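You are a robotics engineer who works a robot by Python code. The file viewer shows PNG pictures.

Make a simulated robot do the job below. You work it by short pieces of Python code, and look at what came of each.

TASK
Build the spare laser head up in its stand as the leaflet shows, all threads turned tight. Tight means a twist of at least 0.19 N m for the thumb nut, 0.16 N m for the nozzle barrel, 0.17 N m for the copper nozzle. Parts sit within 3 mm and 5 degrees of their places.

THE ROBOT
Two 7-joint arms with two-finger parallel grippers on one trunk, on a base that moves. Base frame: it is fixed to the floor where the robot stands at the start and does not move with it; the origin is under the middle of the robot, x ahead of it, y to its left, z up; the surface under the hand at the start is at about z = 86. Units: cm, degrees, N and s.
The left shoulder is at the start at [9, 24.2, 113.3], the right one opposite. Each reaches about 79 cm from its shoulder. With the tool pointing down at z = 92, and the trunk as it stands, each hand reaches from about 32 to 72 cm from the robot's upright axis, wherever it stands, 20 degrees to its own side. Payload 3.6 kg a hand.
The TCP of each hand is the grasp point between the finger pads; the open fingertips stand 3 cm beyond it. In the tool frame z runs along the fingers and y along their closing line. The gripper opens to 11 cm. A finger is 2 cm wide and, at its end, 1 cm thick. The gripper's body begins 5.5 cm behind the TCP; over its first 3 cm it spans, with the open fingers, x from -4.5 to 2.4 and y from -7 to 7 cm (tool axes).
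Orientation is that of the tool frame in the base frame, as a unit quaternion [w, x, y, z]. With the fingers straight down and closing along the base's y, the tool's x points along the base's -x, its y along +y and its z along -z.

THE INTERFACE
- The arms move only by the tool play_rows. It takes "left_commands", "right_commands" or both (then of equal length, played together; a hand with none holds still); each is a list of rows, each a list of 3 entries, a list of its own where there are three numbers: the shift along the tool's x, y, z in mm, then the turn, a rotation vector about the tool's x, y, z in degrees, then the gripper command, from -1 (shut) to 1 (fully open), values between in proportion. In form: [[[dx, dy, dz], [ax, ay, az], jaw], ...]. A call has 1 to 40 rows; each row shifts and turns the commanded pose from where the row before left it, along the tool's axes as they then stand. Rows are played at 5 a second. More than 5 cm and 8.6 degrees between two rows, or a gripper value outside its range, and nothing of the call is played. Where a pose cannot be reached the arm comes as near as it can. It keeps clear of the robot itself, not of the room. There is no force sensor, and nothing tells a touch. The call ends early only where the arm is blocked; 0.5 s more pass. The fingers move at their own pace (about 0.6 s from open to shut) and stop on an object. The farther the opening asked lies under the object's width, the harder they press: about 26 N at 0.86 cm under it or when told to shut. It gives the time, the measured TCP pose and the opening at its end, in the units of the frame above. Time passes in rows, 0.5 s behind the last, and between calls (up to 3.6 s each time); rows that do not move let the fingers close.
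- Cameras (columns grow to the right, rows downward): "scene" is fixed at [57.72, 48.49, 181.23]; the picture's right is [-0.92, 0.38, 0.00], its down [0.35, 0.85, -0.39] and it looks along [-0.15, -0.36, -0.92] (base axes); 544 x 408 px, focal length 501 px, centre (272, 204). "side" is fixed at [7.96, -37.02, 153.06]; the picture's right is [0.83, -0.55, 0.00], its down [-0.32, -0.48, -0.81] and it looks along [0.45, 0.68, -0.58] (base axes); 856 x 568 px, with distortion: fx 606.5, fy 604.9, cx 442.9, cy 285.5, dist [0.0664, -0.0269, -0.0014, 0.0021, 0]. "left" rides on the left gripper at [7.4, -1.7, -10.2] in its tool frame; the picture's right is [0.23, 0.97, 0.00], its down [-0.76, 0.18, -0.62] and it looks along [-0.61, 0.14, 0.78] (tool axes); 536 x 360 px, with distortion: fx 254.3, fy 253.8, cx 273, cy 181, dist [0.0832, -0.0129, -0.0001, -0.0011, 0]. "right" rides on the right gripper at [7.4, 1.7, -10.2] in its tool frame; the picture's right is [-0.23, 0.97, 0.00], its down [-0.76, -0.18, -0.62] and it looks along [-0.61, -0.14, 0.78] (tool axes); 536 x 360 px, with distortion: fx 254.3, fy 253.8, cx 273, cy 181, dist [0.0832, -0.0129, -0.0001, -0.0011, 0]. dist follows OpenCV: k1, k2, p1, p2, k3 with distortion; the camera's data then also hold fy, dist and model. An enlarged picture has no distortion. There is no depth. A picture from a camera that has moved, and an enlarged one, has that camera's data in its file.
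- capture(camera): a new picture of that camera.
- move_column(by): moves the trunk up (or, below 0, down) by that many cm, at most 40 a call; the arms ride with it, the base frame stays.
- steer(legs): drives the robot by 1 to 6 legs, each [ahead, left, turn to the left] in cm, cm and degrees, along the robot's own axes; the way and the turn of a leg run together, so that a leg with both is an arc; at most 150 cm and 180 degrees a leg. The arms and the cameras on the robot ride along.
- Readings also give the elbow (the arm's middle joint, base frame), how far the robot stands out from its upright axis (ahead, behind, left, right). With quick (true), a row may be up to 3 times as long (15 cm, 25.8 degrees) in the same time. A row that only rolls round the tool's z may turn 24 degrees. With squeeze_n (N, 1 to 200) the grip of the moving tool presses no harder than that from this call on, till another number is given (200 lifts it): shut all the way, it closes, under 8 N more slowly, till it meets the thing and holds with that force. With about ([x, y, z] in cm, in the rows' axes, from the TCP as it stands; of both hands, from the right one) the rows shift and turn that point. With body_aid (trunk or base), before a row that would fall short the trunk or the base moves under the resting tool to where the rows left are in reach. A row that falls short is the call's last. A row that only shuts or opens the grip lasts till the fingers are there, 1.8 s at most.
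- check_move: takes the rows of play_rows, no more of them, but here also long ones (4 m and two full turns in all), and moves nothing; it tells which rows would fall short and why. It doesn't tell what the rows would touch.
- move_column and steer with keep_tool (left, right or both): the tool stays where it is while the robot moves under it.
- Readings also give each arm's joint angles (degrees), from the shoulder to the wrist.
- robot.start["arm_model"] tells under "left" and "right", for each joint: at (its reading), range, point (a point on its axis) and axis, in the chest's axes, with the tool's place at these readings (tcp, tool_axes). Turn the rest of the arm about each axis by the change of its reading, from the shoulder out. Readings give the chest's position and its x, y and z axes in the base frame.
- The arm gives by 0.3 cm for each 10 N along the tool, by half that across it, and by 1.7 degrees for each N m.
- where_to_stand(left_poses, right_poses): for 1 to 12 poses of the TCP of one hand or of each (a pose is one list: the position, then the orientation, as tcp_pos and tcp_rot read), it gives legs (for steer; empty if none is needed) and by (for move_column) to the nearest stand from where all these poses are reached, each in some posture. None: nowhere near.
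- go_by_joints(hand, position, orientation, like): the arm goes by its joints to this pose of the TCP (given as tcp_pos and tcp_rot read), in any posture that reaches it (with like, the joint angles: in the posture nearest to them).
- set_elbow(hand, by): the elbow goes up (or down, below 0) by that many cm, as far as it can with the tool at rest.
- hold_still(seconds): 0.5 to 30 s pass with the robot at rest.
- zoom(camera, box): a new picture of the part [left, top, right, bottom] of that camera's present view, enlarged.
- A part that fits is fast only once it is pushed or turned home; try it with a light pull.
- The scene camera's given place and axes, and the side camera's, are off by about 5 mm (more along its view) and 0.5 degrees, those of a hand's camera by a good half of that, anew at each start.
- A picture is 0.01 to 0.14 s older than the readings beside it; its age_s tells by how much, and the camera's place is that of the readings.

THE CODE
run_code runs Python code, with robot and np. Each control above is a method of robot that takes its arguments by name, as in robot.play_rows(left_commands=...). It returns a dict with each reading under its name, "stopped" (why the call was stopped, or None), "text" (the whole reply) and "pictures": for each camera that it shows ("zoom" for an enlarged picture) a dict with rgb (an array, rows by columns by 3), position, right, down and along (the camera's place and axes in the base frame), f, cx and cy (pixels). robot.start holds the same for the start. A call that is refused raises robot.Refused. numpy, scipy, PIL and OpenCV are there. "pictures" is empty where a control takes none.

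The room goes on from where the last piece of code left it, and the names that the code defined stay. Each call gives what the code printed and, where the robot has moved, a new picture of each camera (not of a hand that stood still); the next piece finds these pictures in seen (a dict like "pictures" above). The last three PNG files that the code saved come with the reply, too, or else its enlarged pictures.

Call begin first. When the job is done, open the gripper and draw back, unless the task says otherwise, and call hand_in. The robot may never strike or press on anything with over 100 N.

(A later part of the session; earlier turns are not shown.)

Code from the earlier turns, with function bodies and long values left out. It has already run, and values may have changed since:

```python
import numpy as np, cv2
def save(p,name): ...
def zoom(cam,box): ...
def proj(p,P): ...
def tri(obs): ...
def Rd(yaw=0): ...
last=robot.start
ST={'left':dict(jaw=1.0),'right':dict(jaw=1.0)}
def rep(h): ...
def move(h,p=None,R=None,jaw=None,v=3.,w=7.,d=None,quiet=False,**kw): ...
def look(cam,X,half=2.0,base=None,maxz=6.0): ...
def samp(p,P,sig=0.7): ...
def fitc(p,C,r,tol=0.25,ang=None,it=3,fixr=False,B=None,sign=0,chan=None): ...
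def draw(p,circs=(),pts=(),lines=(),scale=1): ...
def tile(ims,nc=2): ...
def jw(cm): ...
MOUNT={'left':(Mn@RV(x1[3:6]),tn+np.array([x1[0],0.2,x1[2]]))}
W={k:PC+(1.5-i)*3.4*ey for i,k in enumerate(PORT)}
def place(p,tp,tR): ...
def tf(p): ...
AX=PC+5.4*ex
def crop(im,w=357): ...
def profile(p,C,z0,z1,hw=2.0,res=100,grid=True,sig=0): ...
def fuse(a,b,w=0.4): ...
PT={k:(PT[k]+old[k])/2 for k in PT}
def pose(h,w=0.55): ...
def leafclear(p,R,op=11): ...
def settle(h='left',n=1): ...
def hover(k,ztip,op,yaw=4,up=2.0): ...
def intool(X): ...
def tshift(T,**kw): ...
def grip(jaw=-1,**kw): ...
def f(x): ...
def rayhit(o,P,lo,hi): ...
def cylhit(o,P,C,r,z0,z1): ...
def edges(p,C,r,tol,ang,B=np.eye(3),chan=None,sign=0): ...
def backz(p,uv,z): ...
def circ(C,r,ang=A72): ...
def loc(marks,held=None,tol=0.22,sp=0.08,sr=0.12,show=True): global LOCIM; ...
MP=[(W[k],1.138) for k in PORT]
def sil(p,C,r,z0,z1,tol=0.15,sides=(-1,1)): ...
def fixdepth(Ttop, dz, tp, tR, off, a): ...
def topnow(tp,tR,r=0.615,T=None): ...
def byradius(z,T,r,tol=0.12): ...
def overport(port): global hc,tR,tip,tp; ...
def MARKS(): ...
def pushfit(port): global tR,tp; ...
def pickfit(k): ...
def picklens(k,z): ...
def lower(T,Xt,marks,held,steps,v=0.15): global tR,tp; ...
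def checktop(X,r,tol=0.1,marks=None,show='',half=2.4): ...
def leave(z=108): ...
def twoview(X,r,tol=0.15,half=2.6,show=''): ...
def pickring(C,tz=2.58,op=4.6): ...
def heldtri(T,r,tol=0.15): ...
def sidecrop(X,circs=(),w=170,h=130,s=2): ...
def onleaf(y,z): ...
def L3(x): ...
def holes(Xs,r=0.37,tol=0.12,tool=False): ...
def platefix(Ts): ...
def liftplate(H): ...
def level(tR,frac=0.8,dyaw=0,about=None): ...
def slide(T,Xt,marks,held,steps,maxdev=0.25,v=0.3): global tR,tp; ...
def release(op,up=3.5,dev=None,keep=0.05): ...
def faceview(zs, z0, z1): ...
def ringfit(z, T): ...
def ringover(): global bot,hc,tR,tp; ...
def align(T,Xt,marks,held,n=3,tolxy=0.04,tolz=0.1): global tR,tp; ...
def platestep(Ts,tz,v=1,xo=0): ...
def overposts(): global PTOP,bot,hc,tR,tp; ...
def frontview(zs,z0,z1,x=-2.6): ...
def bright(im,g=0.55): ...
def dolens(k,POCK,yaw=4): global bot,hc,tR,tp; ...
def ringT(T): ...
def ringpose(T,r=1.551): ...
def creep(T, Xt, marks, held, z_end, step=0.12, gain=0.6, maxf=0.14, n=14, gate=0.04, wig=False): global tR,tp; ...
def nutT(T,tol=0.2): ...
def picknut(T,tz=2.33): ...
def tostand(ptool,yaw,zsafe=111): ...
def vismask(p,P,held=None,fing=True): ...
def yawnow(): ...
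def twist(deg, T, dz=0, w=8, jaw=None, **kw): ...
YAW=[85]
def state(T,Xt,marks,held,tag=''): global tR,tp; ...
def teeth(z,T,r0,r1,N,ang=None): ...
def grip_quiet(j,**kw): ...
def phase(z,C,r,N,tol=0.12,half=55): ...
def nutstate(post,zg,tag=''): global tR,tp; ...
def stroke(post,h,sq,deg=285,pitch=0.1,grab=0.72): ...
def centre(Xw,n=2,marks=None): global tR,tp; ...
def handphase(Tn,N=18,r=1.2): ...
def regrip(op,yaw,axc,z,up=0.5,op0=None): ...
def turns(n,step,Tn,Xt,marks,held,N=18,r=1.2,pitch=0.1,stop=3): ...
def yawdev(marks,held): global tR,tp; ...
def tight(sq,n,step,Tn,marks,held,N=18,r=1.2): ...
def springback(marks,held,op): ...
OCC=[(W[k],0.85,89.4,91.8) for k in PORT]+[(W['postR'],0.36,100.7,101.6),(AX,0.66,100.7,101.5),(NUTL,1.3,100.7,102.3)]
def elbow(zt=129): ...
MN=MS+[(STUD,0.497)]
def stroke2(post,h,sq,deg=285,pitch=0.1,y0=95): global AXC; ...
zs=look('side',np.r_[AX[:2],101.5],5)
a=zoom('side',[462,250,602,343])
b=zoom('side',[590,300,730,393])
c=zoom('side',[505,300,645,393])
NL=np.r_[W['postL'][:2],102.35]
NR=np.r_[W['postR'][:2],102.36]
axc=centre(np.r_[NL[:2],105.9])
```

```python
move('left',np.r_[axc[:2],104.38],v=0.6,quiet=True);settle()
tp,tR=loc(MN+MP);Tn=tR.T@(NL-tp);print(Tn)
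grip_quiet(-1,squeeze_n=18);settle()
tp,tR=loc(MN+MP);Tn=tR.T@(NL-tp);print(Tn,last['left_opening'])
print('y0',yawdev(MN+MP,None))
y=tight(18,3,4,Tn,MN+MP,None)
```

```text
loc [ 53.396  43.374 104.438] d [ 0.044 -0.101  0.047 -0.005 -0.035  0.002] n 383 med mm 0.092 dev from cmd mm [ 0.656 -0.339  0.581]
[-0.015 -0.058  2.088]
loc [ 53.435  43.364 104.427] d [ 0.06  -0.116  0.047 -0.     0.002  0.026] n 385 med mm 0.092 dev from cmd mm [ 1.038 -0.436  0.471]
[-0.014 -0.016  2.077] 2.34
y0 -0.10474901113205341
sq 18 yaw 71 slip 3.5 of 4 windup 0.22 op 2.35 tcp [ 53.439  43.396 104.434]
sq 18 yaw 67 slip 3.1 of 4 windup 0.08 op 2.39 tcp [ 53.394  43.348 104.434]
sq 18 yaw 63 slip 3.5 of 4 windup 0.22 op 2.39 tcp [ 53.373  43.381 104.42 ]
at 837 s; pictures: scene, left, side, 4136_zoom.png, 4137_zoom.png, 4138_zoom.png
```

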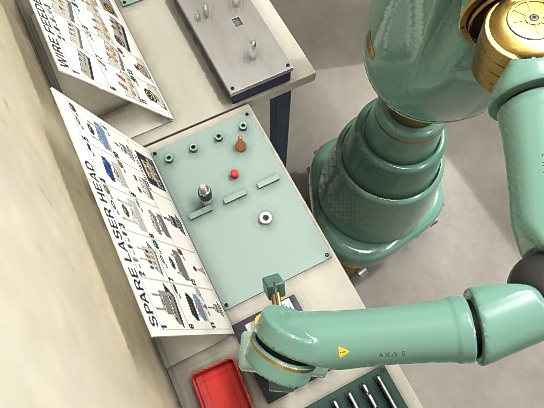

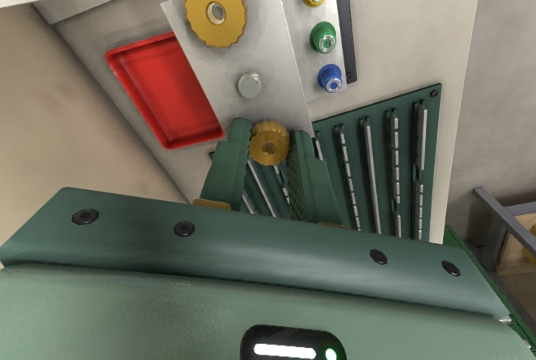

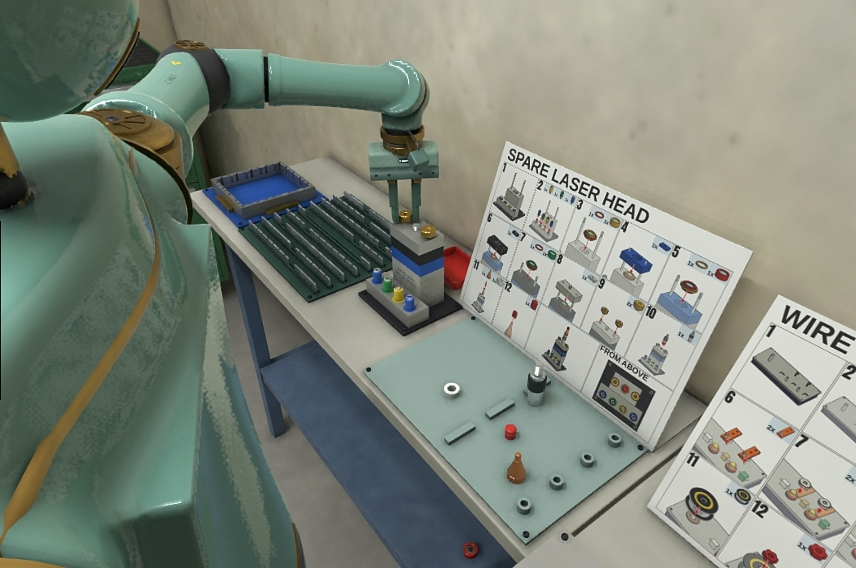

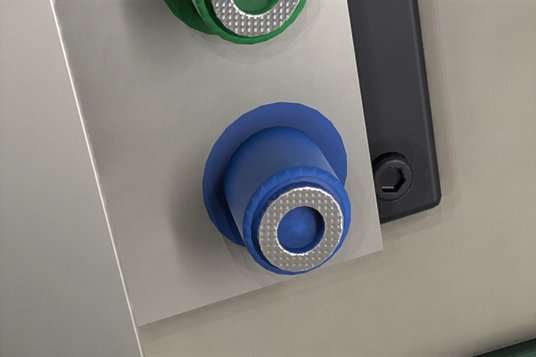

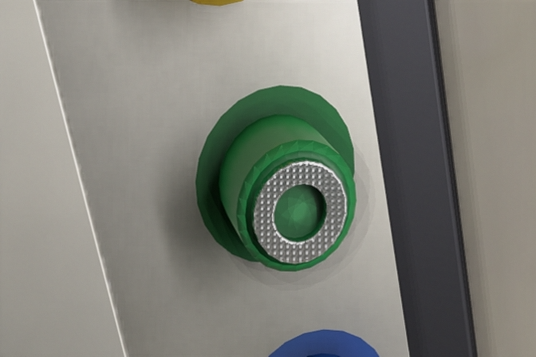

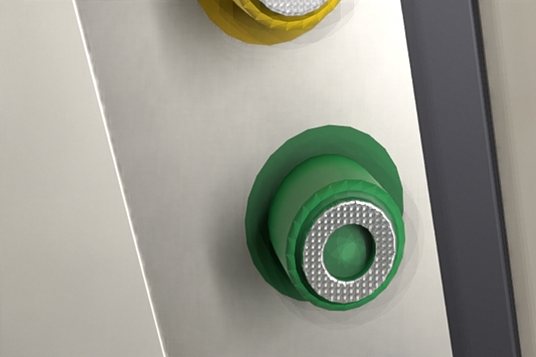

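```python
y=tight(200,4,4,Tn,MN+MP,None)
springback(MN+MP,None,2.75)
save(look('side',NL,4),'r2.png')
```

```text
sq 200 yaw 59 slip 3.2 of 4 windup 0.07 op 2.34 tcp [ 53.378  43.309 104.427]
sq 200 yaw 55 slip 3.3 of 4 windup 0.15 op 2.32 tcp [ 53.357  43.296 104.438]
sq 200 yaw 51 slip 4.8 of 4 windup -0.22 op 2.28 tcp [ 53.34   43.322 104.423]
sq 200 yaw 47 slip 2.5 of 4 windup 0.06 op 2.27 tcp [ 53.324  43.303 104.427]
springback 0.089 deg -> 0.05 Nm shift mm [ 1.296 -0.505 -0.444]
at 843 s; pictures: scene, left, side, r2.png
```

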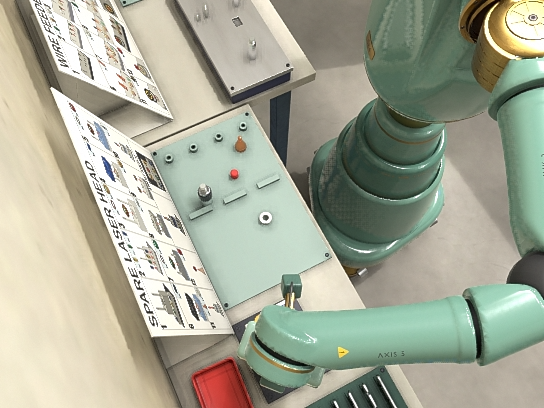

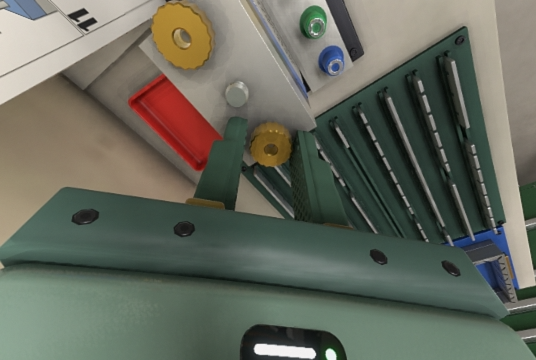

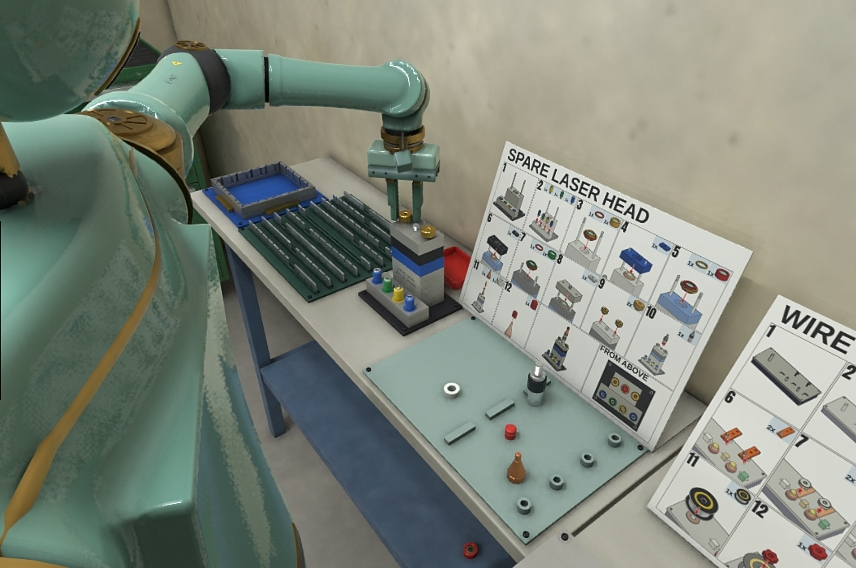

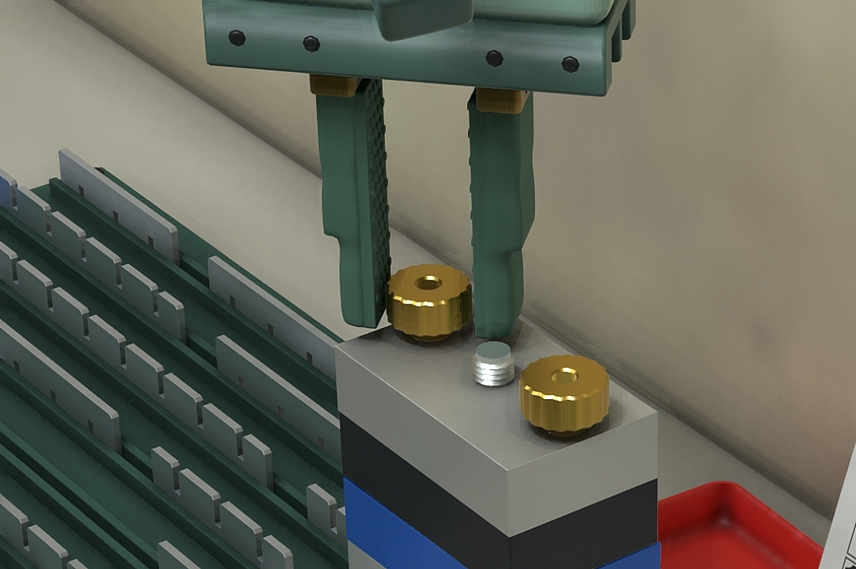

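```python
def wphase(C):
    tp,tR=loc(MN+MP,show=False);z=place(look('left',C,1.7),tp,tR);return phase(z,C,1.2,18,half=45)
print(wphase(NL))
twist(-42,np.zeros(3),0,w=12);settle()
axc=centre(np.r_[NL[:2],104.43],n=1)
print(wphase(NL),yawdev(MN+MP,None))
grip_quiet(-1,squeeze_n=200);settle();print('y0',yawdev(MN+MP,None),last['left_opening'])
for i in range(3):
    twist(3,np.zeros(3),0,w=3);settle();y=yawdev(MN+MP,None);print(YAW[0],'windup',round(y,2),wphase(NL),last['left_opening'],tp)
    if y>0.35: break
```

```text
(np.float64(6.78916567868471), np.float64(0.030039849227295235))
centred [0.041 0.033 0.01 ] bias [ 0.078 -0.073 -0.053]
(np.float64(5.797407004101182), np.float64(0.0295551763204171)) -0.16324140684988092
y0 -0.1669008448772508 2.29
86 windup -0.13 (np.float64(6.157952358861025), np.float64(0.02890892509190298)) 2.28 [ 53.44   43.39  104.421]
83 windup 0.14 (np.float64(5.566940477593397), np.float64(0.029987860848446513)) 2.27 [ 53.44   43.378 104.43 ]
80 windup 0.31 (np.float64(3.6779660500090867), np.float64(0.028674359380089682)) 2.27 [ 53.437  43.378 104.422]
at 849 s; pictures: scene, left, side, 4314_zoom.png, 4315_zoom.png, 4317_zoom.png
```

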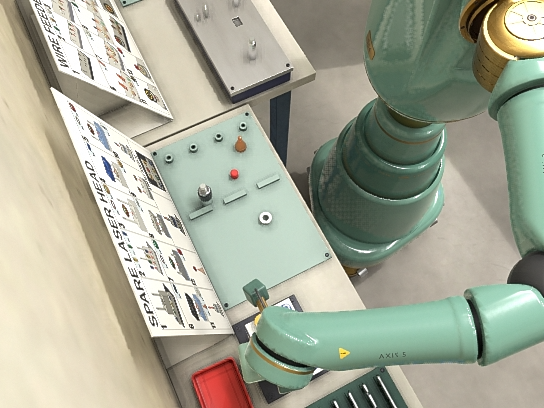

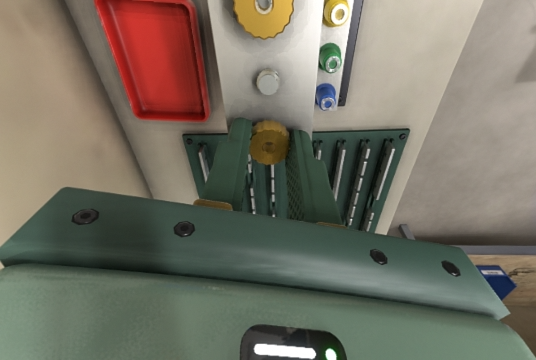

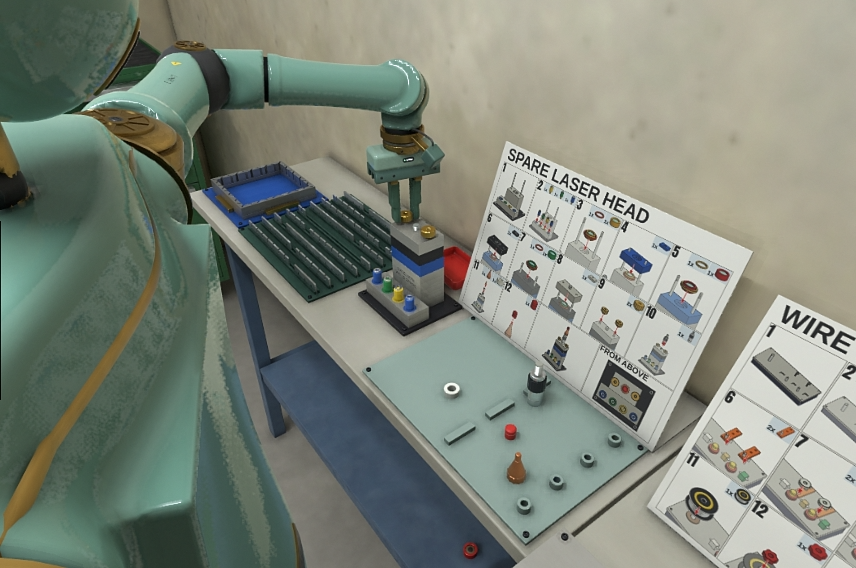

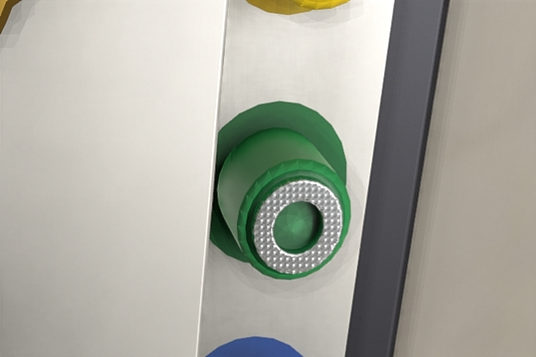

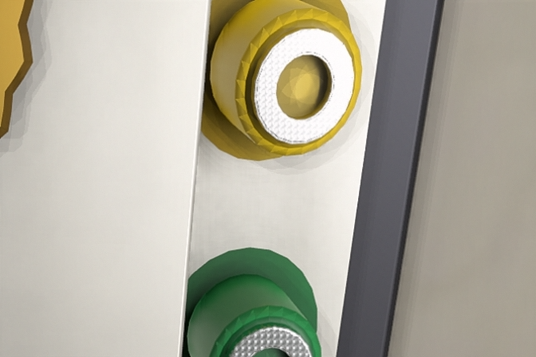

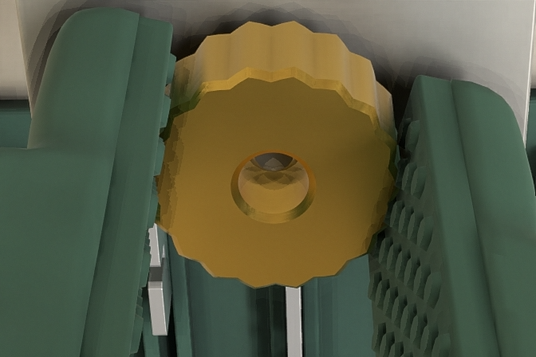

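```python
twist(3,np.zeros(3),0,w=3);settle();y=yawdev(MN+MP,None);print(YAW[0],'windup',round(y,2),wphase(NL),last['left_opening'],tp)
springback(MN+MP,None,2.8);print(wphase(NL))
move('left',np.r_[ST['left']['p'][:2],109],v=1.2,quiet=True)
leave(109);elbow()
hover('barrel',89.6,4.5,yaw=4,up=6)
X=PT['barrel'];z=look('left',X-[0,0,2.5],4);save(z,'r1.png');zs=look('side',X-[0,0,3.5],5);save(zs,'r2.png')
save(profile(zs,X,86,95,hw=2.5,res=90),'r3.png')
```

```text
77 windup -0.07 (np.float64(0.9341462409987977), np.float64(0.02937404000768458)) 2.27 [ 53.434  43.366 104.458]
springback -0.006 deg -> -0.00 Nm shift mm [ 0.696 -0.127  0.355]
(np.float64(0.8683535805600406), np.float64(0.029012170426247694))
left p [54.2   8.18 98.55] err(mm) [-1.435  0.074 -0.5  ] rot [-0.107 -0.233 -0.101] open 4.47 J [77.6, 44.1, -85.5, 92.9, 108.5, -100.5, 101.6] stop None
at 860 s; pictures: scene, left, side, r1.png, r2.png, r3.png
```

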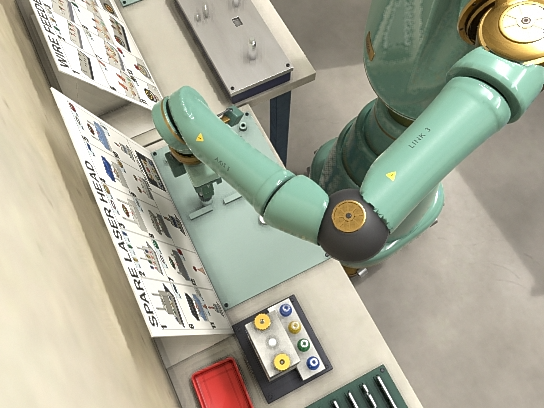

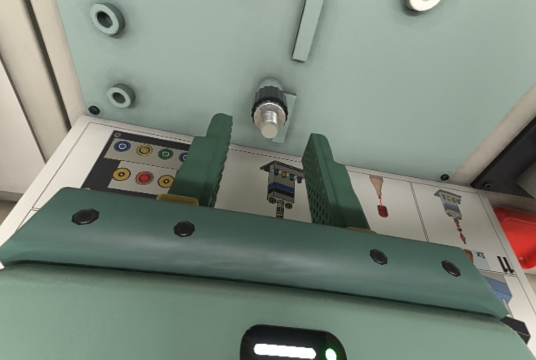

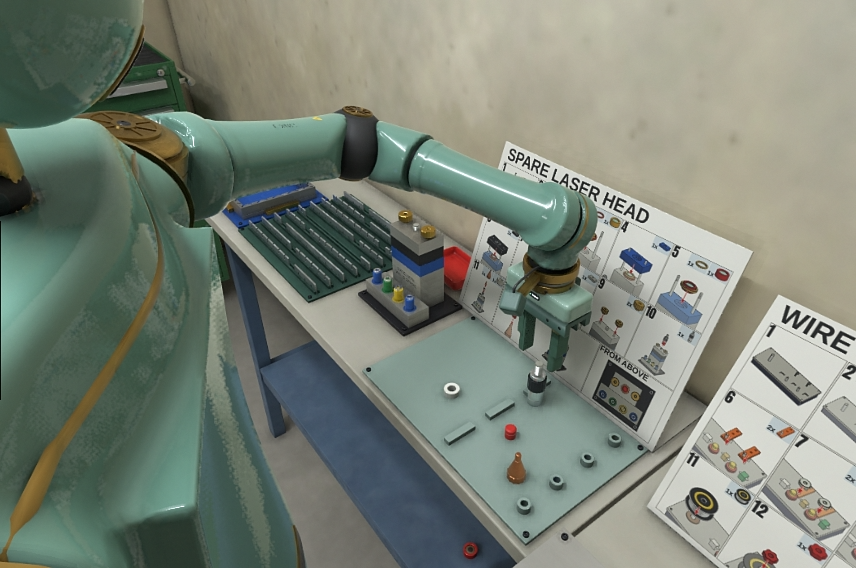

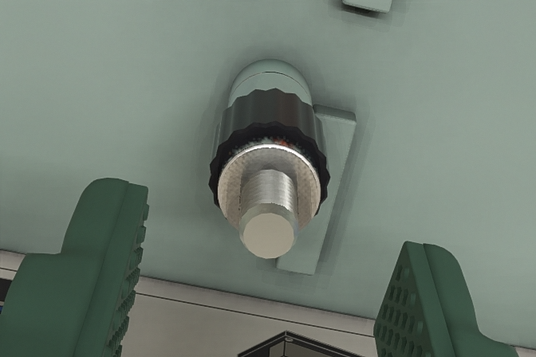

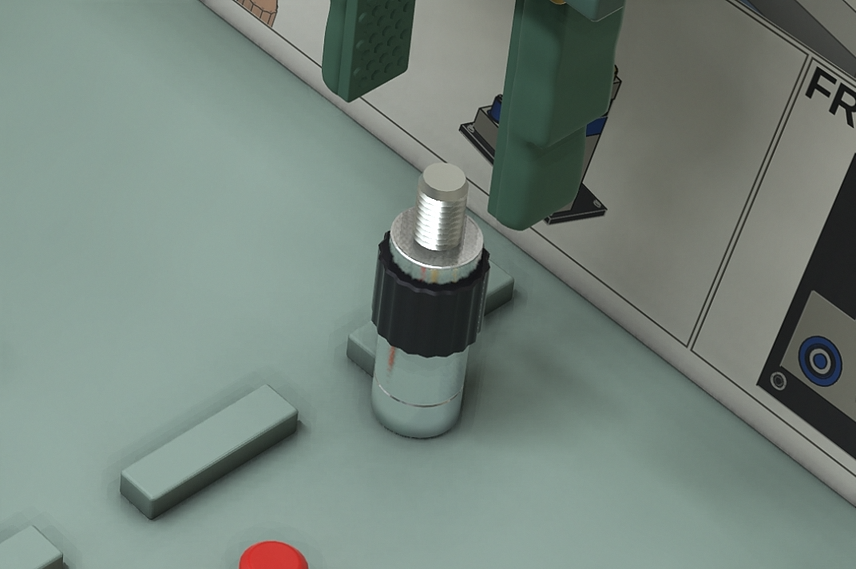

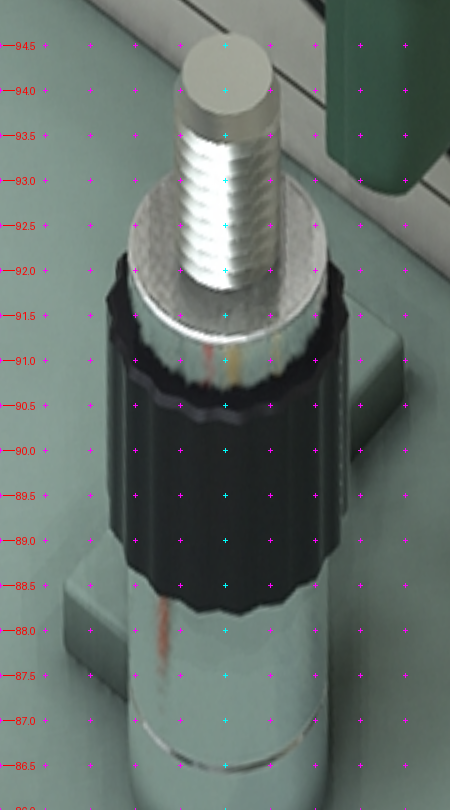

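```python
tostand(np.r_[NL[:2],105.9],88,zsafe=109);YAW[0]=88;elbow()
move('left',jaw=jw(3.2),quiet=True)
axc=centre(np.r_[NL[:2],105.9],n=1)
move('left',np.r_[axc[:2],104.38],v=0.6,quiet=True);settle()
print('free',wphase(NL),yawdev(MN+MP,None),tp)
grip_quiet(-1,squeeze_n=18);settle();print('y0',yawdev(MN+MP,None),last['left_opening'])
for i in range(7):
    twist(3,np.zeros(3),0,w=1.5);settle();y=yawdev(MN+MP,None);print(YAW[0],'windup',round(y,2),np.round(wphase(NL),2),last['left_opening'],tp)
```

```text
left p [ 53.42  43.43 106.01] err(mm) [-0.326  0.549  1.1  ] rot [ 0.162 -0.003 -0.431] open 4.47 J [80.0, 87.3, -80.9, 88.6, 121.2, -102.3, 138.4] stop None
centred [ 0.056 -0.015  0.001] bias [-0.046  0.017  0.042]
free (np.float64(0.8150746956307686), np.float64(0.029714315713105285)) -0.13334752286821297 [ 53.478  43.381 104.399]
y0 -0.1427476482176602 2.34
85 windup -0.16 [0.81 0.03] 2.35 [ 53.446  43.351 104.404]
82 windup -0.19 [0.92 0.03] 2.32 [ 53.424  43.311 104.387]
79 windup 0.2 [0.71 0.03] 2.3 [ 53.431  43.283 104.394]
76 windup 0.35 [0.12 0.03] 2.3 [ 53.414  43.241 104.426]
73 windup 0.28 [18.8   0.03] 2.3 [ 53.407  43.25  104.428]
70 windup 0.2 [16.82  0.03] 2.3 [ 53.393  43.268 104.436]
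67 windup 0.14 [15.28  0.03] 2.31 [ 53.398  43.275 104.427]
at 879 s; pictures: scene, left, side, 4570_zoom.png, 4571_zoom.png, 4573_zoom.png
```

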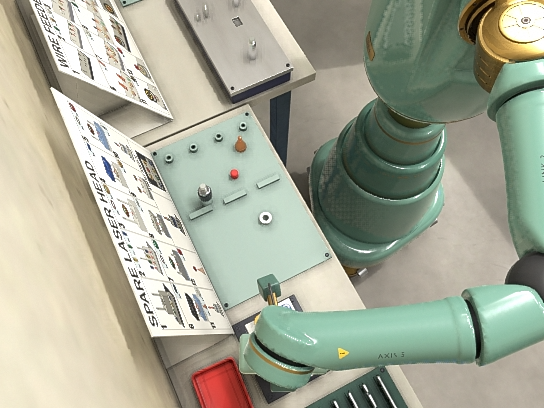

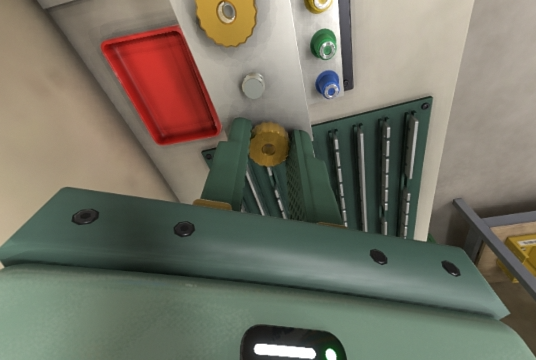

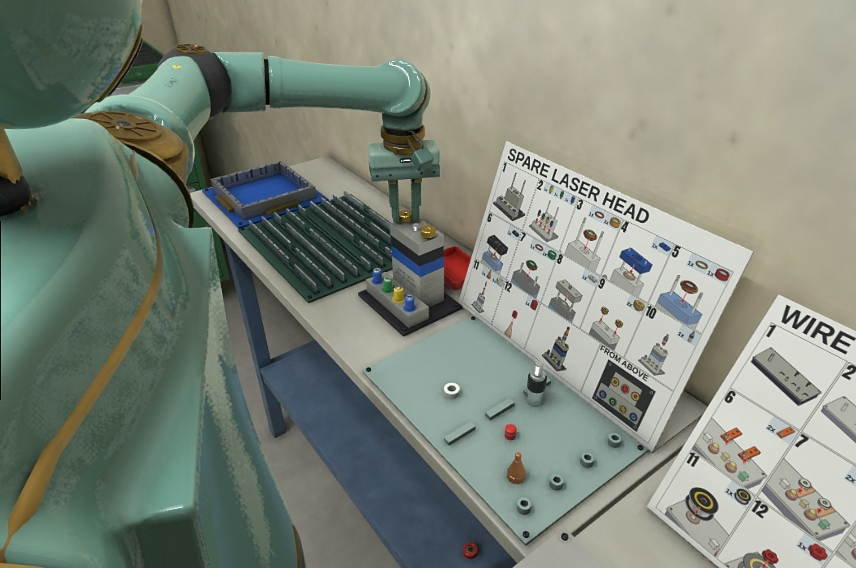

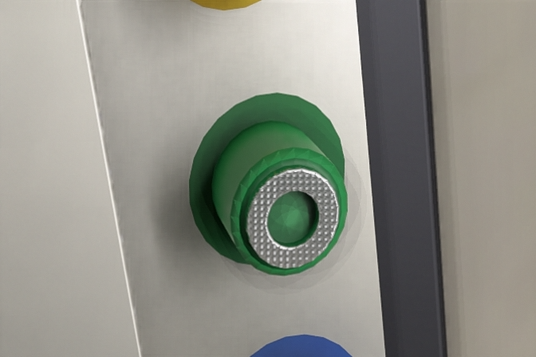

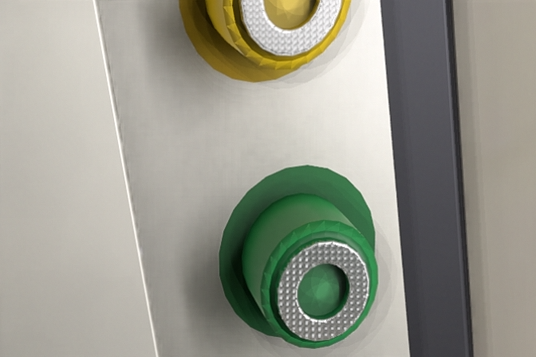

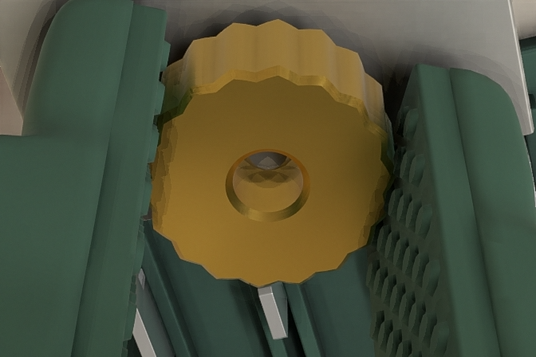

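```python
springback(MN+MP,None,2.8);print(wphase(NL))
twist(-25,np.zeros(3),0,w=12);settle()
axc=centre(np.r_[NL[:2],104.41],n=1)
print('free',wphase(NL),yawdev(MN+MP,None),tp)
grip_quiet(-1,squeeze_n=13);settle();print('y0',yawdev(MN+MP,None),last['left_opening'])
for i in range(9):
    twist(4,np.zeros(3),0,w=2);y=yawdev(MN+MP,None);ph=wphase(NL);settle();y2=yawdev(MN+MP,None)
    print(YAW[0],'windup',round(y,2),round(y2,2),np.round(ph,2),np.round(wphase(NL),2),last['left_opening'],tp)
    if abs((ph[0]-15.3+10)%20-10)>4: break
springback(MN+MP,None,2.8);print(wphase(NL))
```

```text
springback 0.307 deg -> 0.18 Nm shift mm [ 0.567  0.528 -0.471]
(np.float64(15.35511180730268), np.float64(0.029406016884438373))
centred [-0.059  0.088  0.028] bias [ 0.074 -0.043 -0.028]
free (np.float64(14.817098121112409), np.float64(0.0289571657154044)) -0.3199107462165677 [ 53.394  43.465 104.434]
y0 -0.2380538890940602 2.35
88 windup 0.39 -0.12 [14.42  0.03] [14.75  0.03] 2.35 [ 53.444  43.386 104.444]
84 windup -0.33 -0.2 [14.94  0.03] [15.17  0.03] 2.35 [ 53.431  43.362 104.418]
80 windup 0.25 -0.15 [14.65  0.03] [14.99  0.03] 2.34 [ 53.434  43.403 104.425]
76 windup -0.09 -0.15 [14.88  0.03] [14.89  0.03] 2.3 [ 53.42   43.396 104.45 ]
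72 windup 0.5 0.13 [14.55  0.03] [14.86  0.03] 2.29 [ 53.358  43.463 104.475]
68 windup 1.02 0.15 [13.57  0.03] [14.53  0.03] 2.26 [ 53.41   43.436 104.46 ]
64 windup 0.13 0.09 [14.09  0.03] [14.15  0.03] 2.32 [ 53.406  43.438 104.455]
60 windup 0.93 0.14 [12.45  0.03] [13.69  0.03] 2.37 [ 53.425  43.433 104.497]
56 windup 0.42 -0.01 [12.63  0.03] [13.29  0.03] 2.34 [ 53.441  43.446 104.531]
springback 0.007 deg -> 0.00 Nm shift mm [-1.003 -0.449  0.331]
(np.float64(13.373206046885548), np.float64(0.029895532769512165))
at 895 s; pictures: scene, left, side, 4985_zoom.png, 4986_zoom.png, 4988_zoom.png
```

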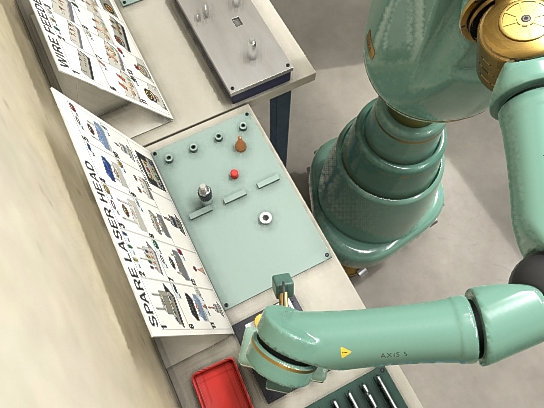

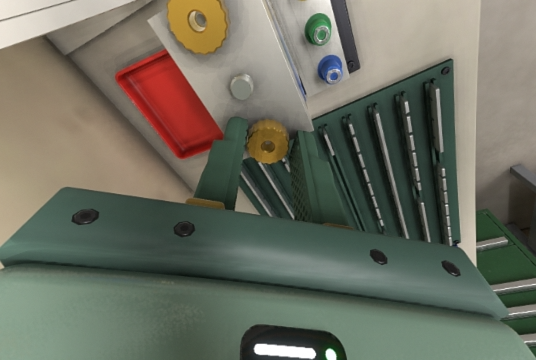

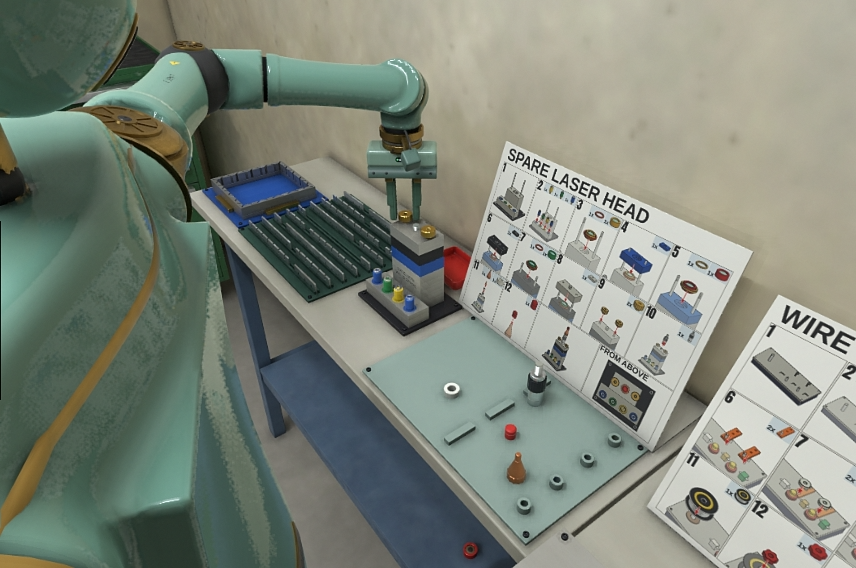

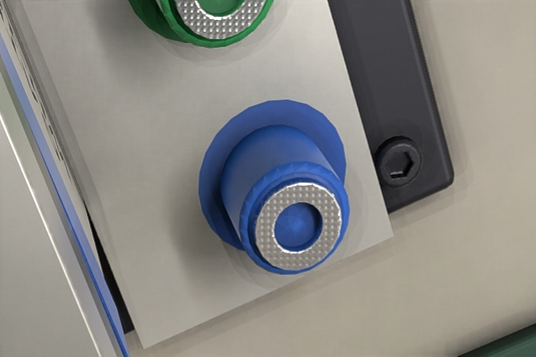

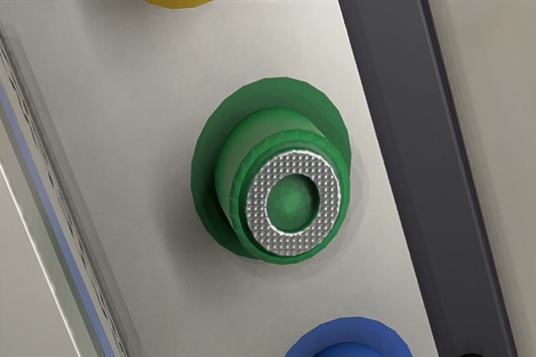

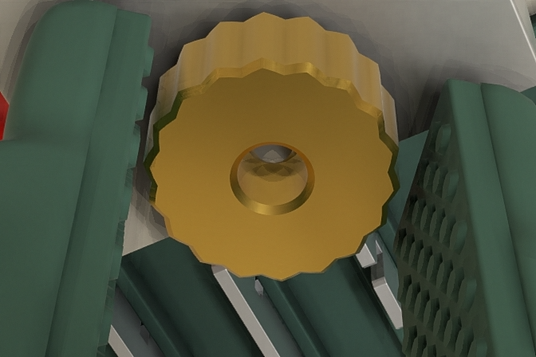

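```python
move('left',np.r_[ST['left']['p'][:2],109],v=1.2,quiet=True)
leave(109);elbow()
hover('barrel',89.4,4.0,yaw=4,up=5.5)
def meas_top(X,r,tol=0.2,half=2.2):
    p,R=pose('left');z=look('left',X,half);zs=look('side',X,2);obs=[]
    for q in (z,zs):
        C,r_,f=fitc(q,X,r,tol);obs.append((q,*proj(q,C)));print('   ',C,round(r_,3),f)
    C,e=tri(obs);print('tri',C,e,'in tool',R.T@(C-p));return C,z,zs
C,z,zs=meas_top(PT['barrel'],0.497)
save(tile([draw(z,[(C,0.497),(C-[0,0,1.85],1.1)]),sidecrop(C,[(C,0.497),(C-[0,0,1.85],1.1)])]),'r1.png')
```

```text
elbow [29.33, 47.7, 128.67] [92.7, 78.4, -90.2, 114.7, 123.6, -107.6, 91.8]
left p [54.15  8.28 97.92] err(mm) [-1.935  1.074  0.2  ] rot [-0.118  0.11  -0.449] open 3.94 J [82.5, 43.6, -94.4, 91.7, 109.0, -93.0, 98.3] stop None
    [54.364  8.309 94.121] 0.593 0.8333333333333334
    [54.404  8.206 94.121] 0.495 0.9583333333333334
tri [54.477  8.32  93.976] [0.03539426184566585, 0.035394261845671356] in tool [-0.249  0.076  3.935]
at 905 s; pictures: scene, left, side, r1.png
```

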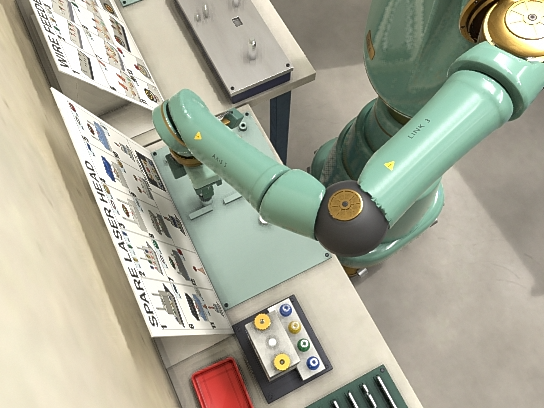

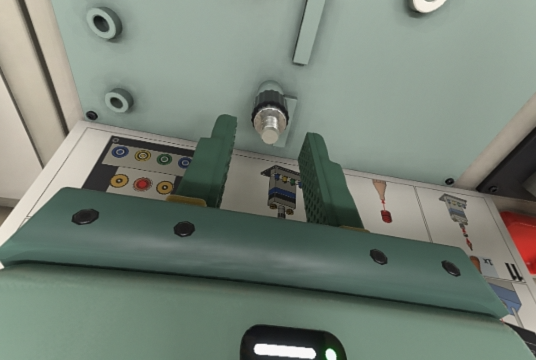

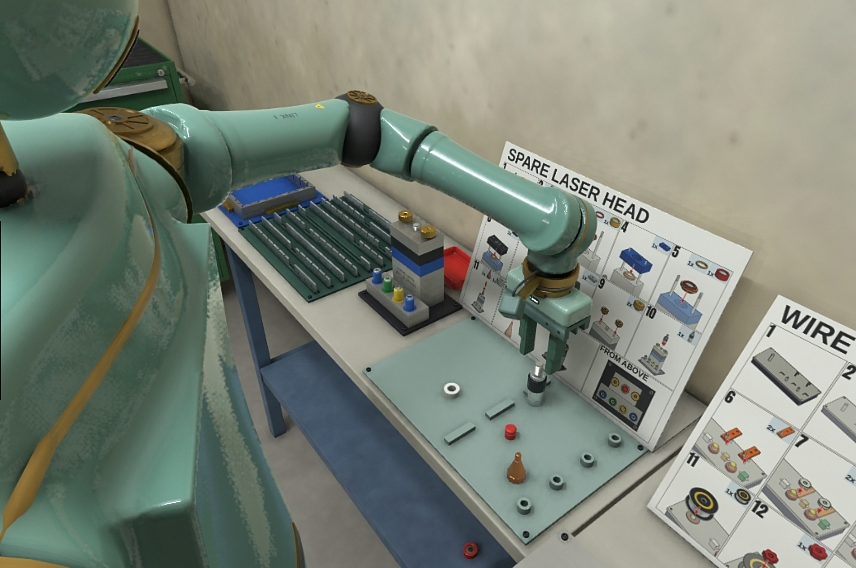

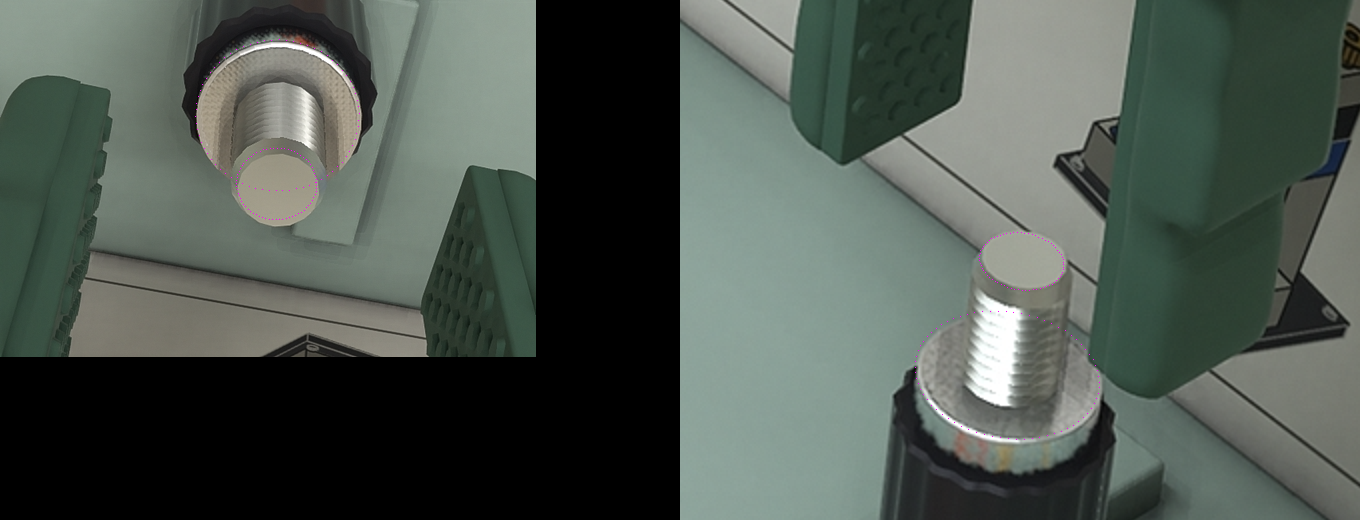

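```python
def flat(z,T,r,rng=0.2,st=0.02,ang=None):
    # search the centre of a flat disc of known radius (uniform inside, edge at r), then refine
    best=None;th=np.radians(np.arange(0,360,8.) if ang is None else ang);D=np.stack([np.cos(th),np.sin(th),0*th],1)
    g=np.arange(-rng,rng+1e-6,st);G=np.array([[x,y,0] for x in g for y in g])
    P=np.array(T)+G[:,None,None,:]+D[None,:,None,:]*(r+np.array([-0.06,-0.025,0.025]))[None,None,:,None]
    I=samp(z,P,0.6);e=np.minimum(np.linalg.norm(I[:,:,2]-I[:,:,1],axis=2),25).mean(1)-np.minimum(np.linalg.norm(I[:,:,1]-I[:,:,0],axis=2),25).mean(1)
    return fitc(z,np.array(T)+G[e.argmax()],r,0.045,ang=ang)
p,R=pose('left')
obs=[]
for q in (z,zs):
    C1,r_,f=flat(q,C,0.497);print(C1,r_,f);obs.append((q,*proj(q,C1)))
C,e=tri(obs);print(C,e,intool(C))
Tb=intool(C);tshift([Tb[0],Tb[1],0],quiet=True);move('left',d=[0,0,-2.5],v=1,quiet=True);settle()
z=look('left',C,2.2);zs=look('side',C,2);obs=[]
for q in (z,zs):
    C1,r_,f=flat(q,C,0.497);print(C1,r_,f);obs.append((q,*proj(q,C1)))
C,e=tri(obs);print(C,e,intool(C));rep('left')
save(tile([draw(z,[(C,0.497),(C-[0,0,1.85],1.1)]),sidecrop(C,[(C,0.497),(C-[0,0,1.85],1.1)])]),'r1.png')
```

```text
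[54.557  8.363 93.976] 0.5040670913068701 1.0
[54.516  8.317 93.976] 0.49565841418788936 1.0
[54.589  8.378 93.896] [0.008914870118509001, 0.00891487011855285] [-0.365  0.127  4.014]
[54.542  8.168 93.896] 0.5142266927508077 1.0
[54.58   8.379 93.896] 0.4984977859976219 1.0
[54.318  8.112 94.246] [0.009816227437486669, 0.009816227437495639] [0.069 0.009 1.305]
left p [54.39  8.11 95.55] err(mm) [-3.092 -2.146  1.5  ] rot [-0.118  0.11  -0.449] open 3.94 J [79.6, 42.6, -94.4, 89.0, 106.0, -90.2, 95.9] stop None
at 907 s; pictures: scene, left, side, r1.png
```

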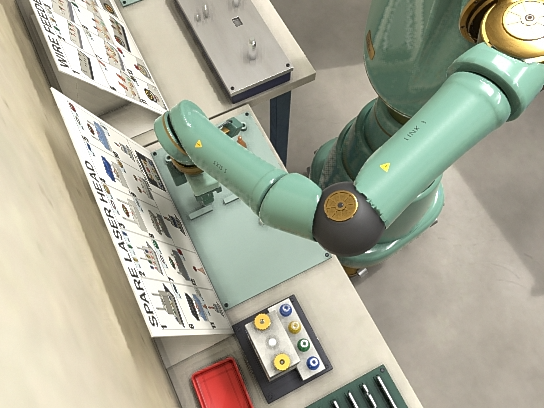

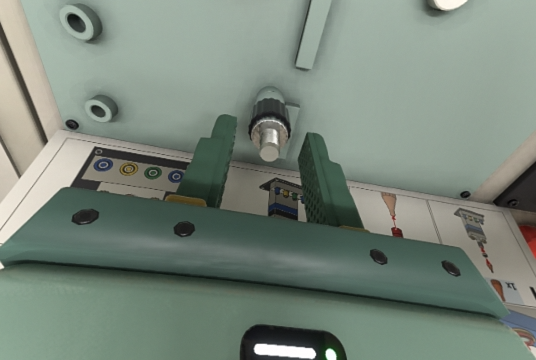

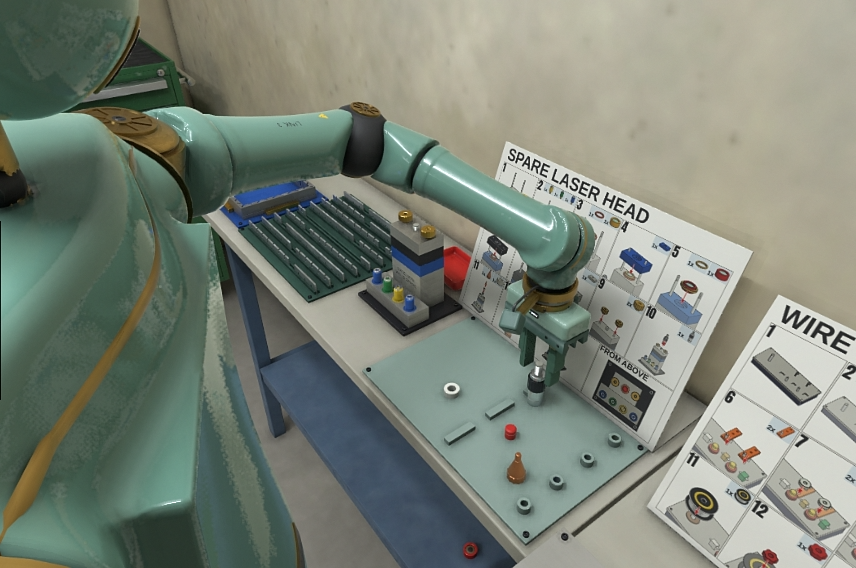

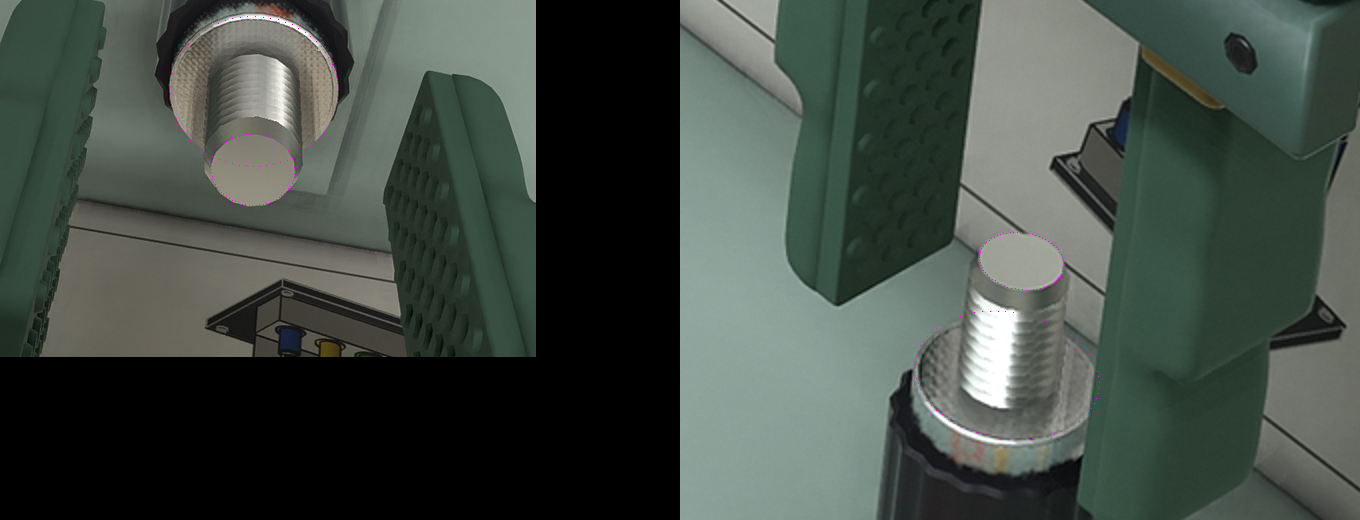

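```python
move('left',d=[0,0,-3.05],v=0.8,quiet=True);settle()
def ttop(T,r=0.497,rng=0.25):
    p,R=pose('left');z=tf(look('left',p+R@np.array(T),2.0));C,r_,f=flat(z,np.array(T,float),r,rng)
    cam=MOUNT['left'][1];print('ttop',C,'r',round(r_,4),f,'by radius',cam+(C-cam)*r/r_);return C,z
for i in range(2):
    Tb,z=ttop([0,0,-1.75])
    if np.linalg.norm(Tb[:2])<0.05: break
    tshift([Tb[0],Tb[1],0],quiet=True);settle()
rep('left')
save(tile([draw(z,[(Tb,0.497),(Tb+[0,0,1.85],1.1)]),sidecrop(C-[0,0,2],[],h=170)]),'r1.png')
```

```text
ttop [ 0.047  0.028 -1.75 ] r 0.5045 1.0 by radius [ 0.157  0.005 -1.881]
ttop [ 0.057  0.01  -1.75 ] r 0.5028 1.0 by radius [ 0.142 -0.008 -1.851]
left p [54.32  8.3  92.37] err(mm) [-2.73  -0.551  0.2  ] rot [-0.114 -0.004 -0.449] open 3.94 J [76.1, 41.3, -94.5, 86.3, 102.4, -86.6, 93.8] stop None
at 910 s; pictures: scene, left, side, r1.png
```

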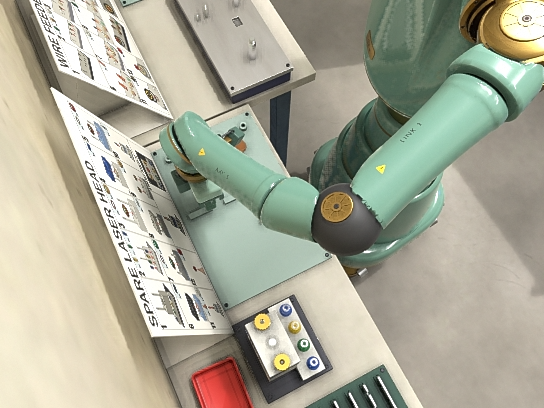

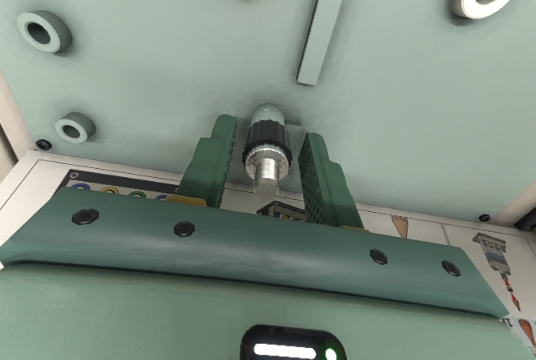

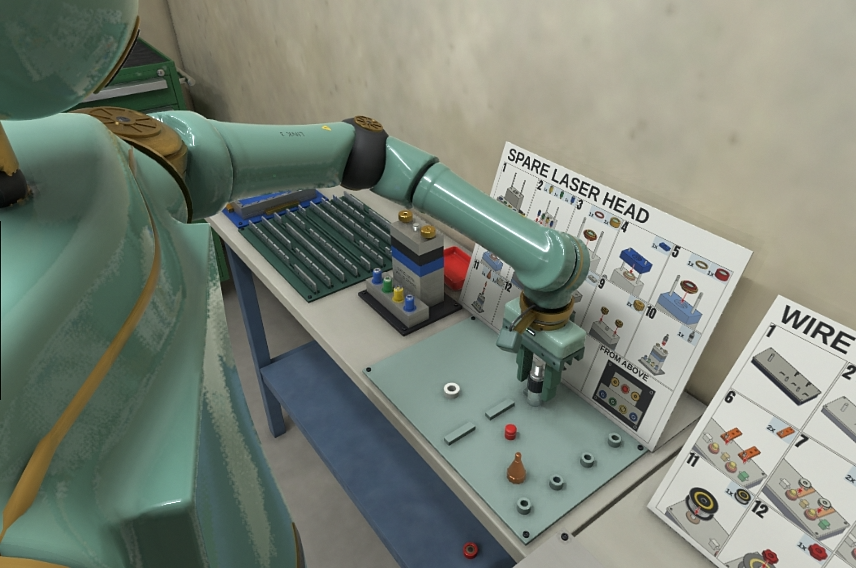

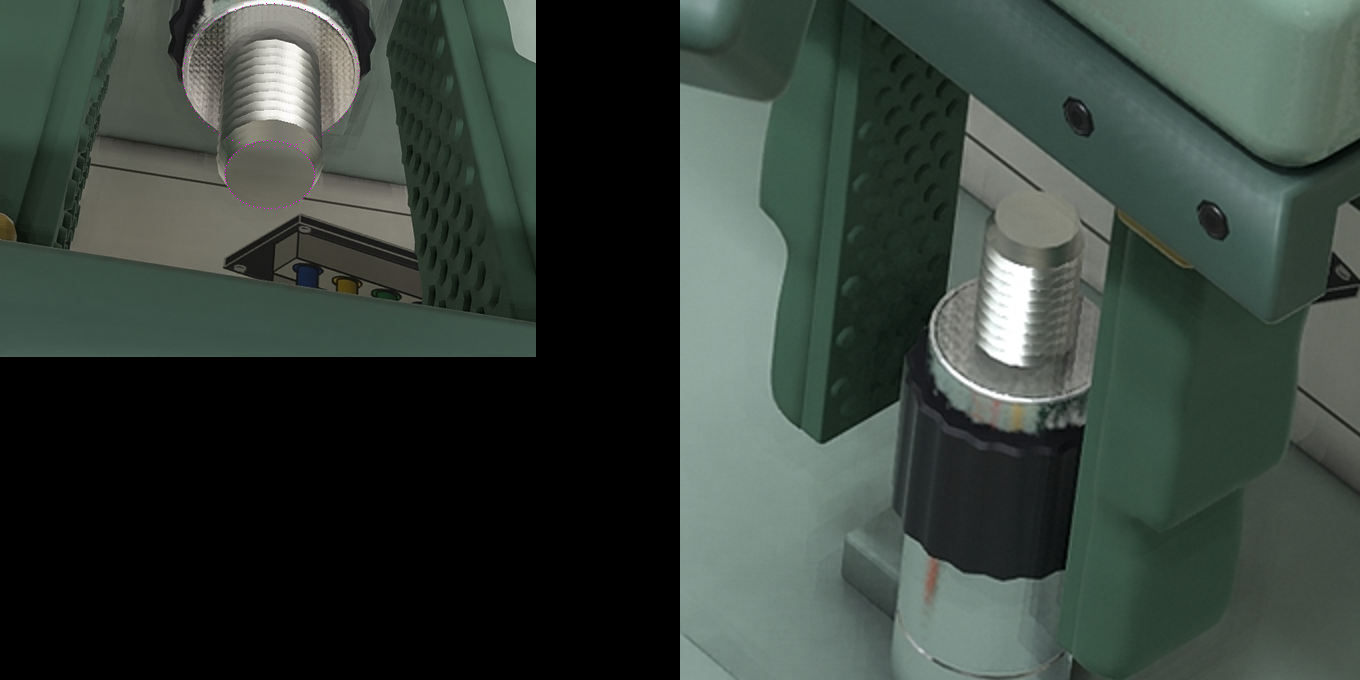

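```python
tshift([0.07,0,0],quiet=True);settle();Tb,z=ttop([0,0,-1.8])
grip_quiet(jw(3.1));grip_quiet(-1,squeeze_n=5);settle();grip(-1,squeeze_n=14)
Tb,z=ttop([0,0,-1.8])
move('left',d=[0,0,2],v=0.7,quiet=True);move('left',d=[0,0,5],v=2,quiet=True);settle();rep('left')
Tb,z=ttop([0,0,-1.8])
p,R=pose('left');z2=tf(look('left',p+R@[0,0,2],3.5))
save(tile([draw(z,[(Tb,0.497),(Tb+[0,0,1.85],1.1)]),draw(z2,[(Tb,0.497),(Tb+[0,0,1.85],1.1),(Tb+[0,0,7.6],1.1)])]),'r1.png')
save(look('side',p+R@[0,0,2],5),'r2.png')
```

```text
ttop [-0.002 -0.084 -1.8  ] r 0.4972 1.0 by radius [ 0.    -0.085 -1.803]
left p [54.26  8.36 92.4 ] err(mm) [-2.631  0.097  0.5  ] rot [-0.229 -0.008 -0.449] open 2.55 J [76.1, 41.5, -94.4, 86.6, 102.4, -86.6, 93.9] stop None
ttop [ 0.02   0.005 -1.8  ] r 0.4965 1.0 by radius [ 0.012  0.006 -1.79 ]
left p [54.21  8.24 99.72] err(mm) [-3.131 -1.103  3.7  ] rot [-0.118  0.11  -0.449] open 2.55 J [84.0, 44.2, -93.7, 92.4, 111.1, -95.3, 99.0] stop None
ttop [ 0.019  0.007 -1.8  ] r 0.4967 1.0 by radius [ 0.014  0.008 -1.794]
at 916 s; pictures: scene, left, side, r1.png, r2.png
```

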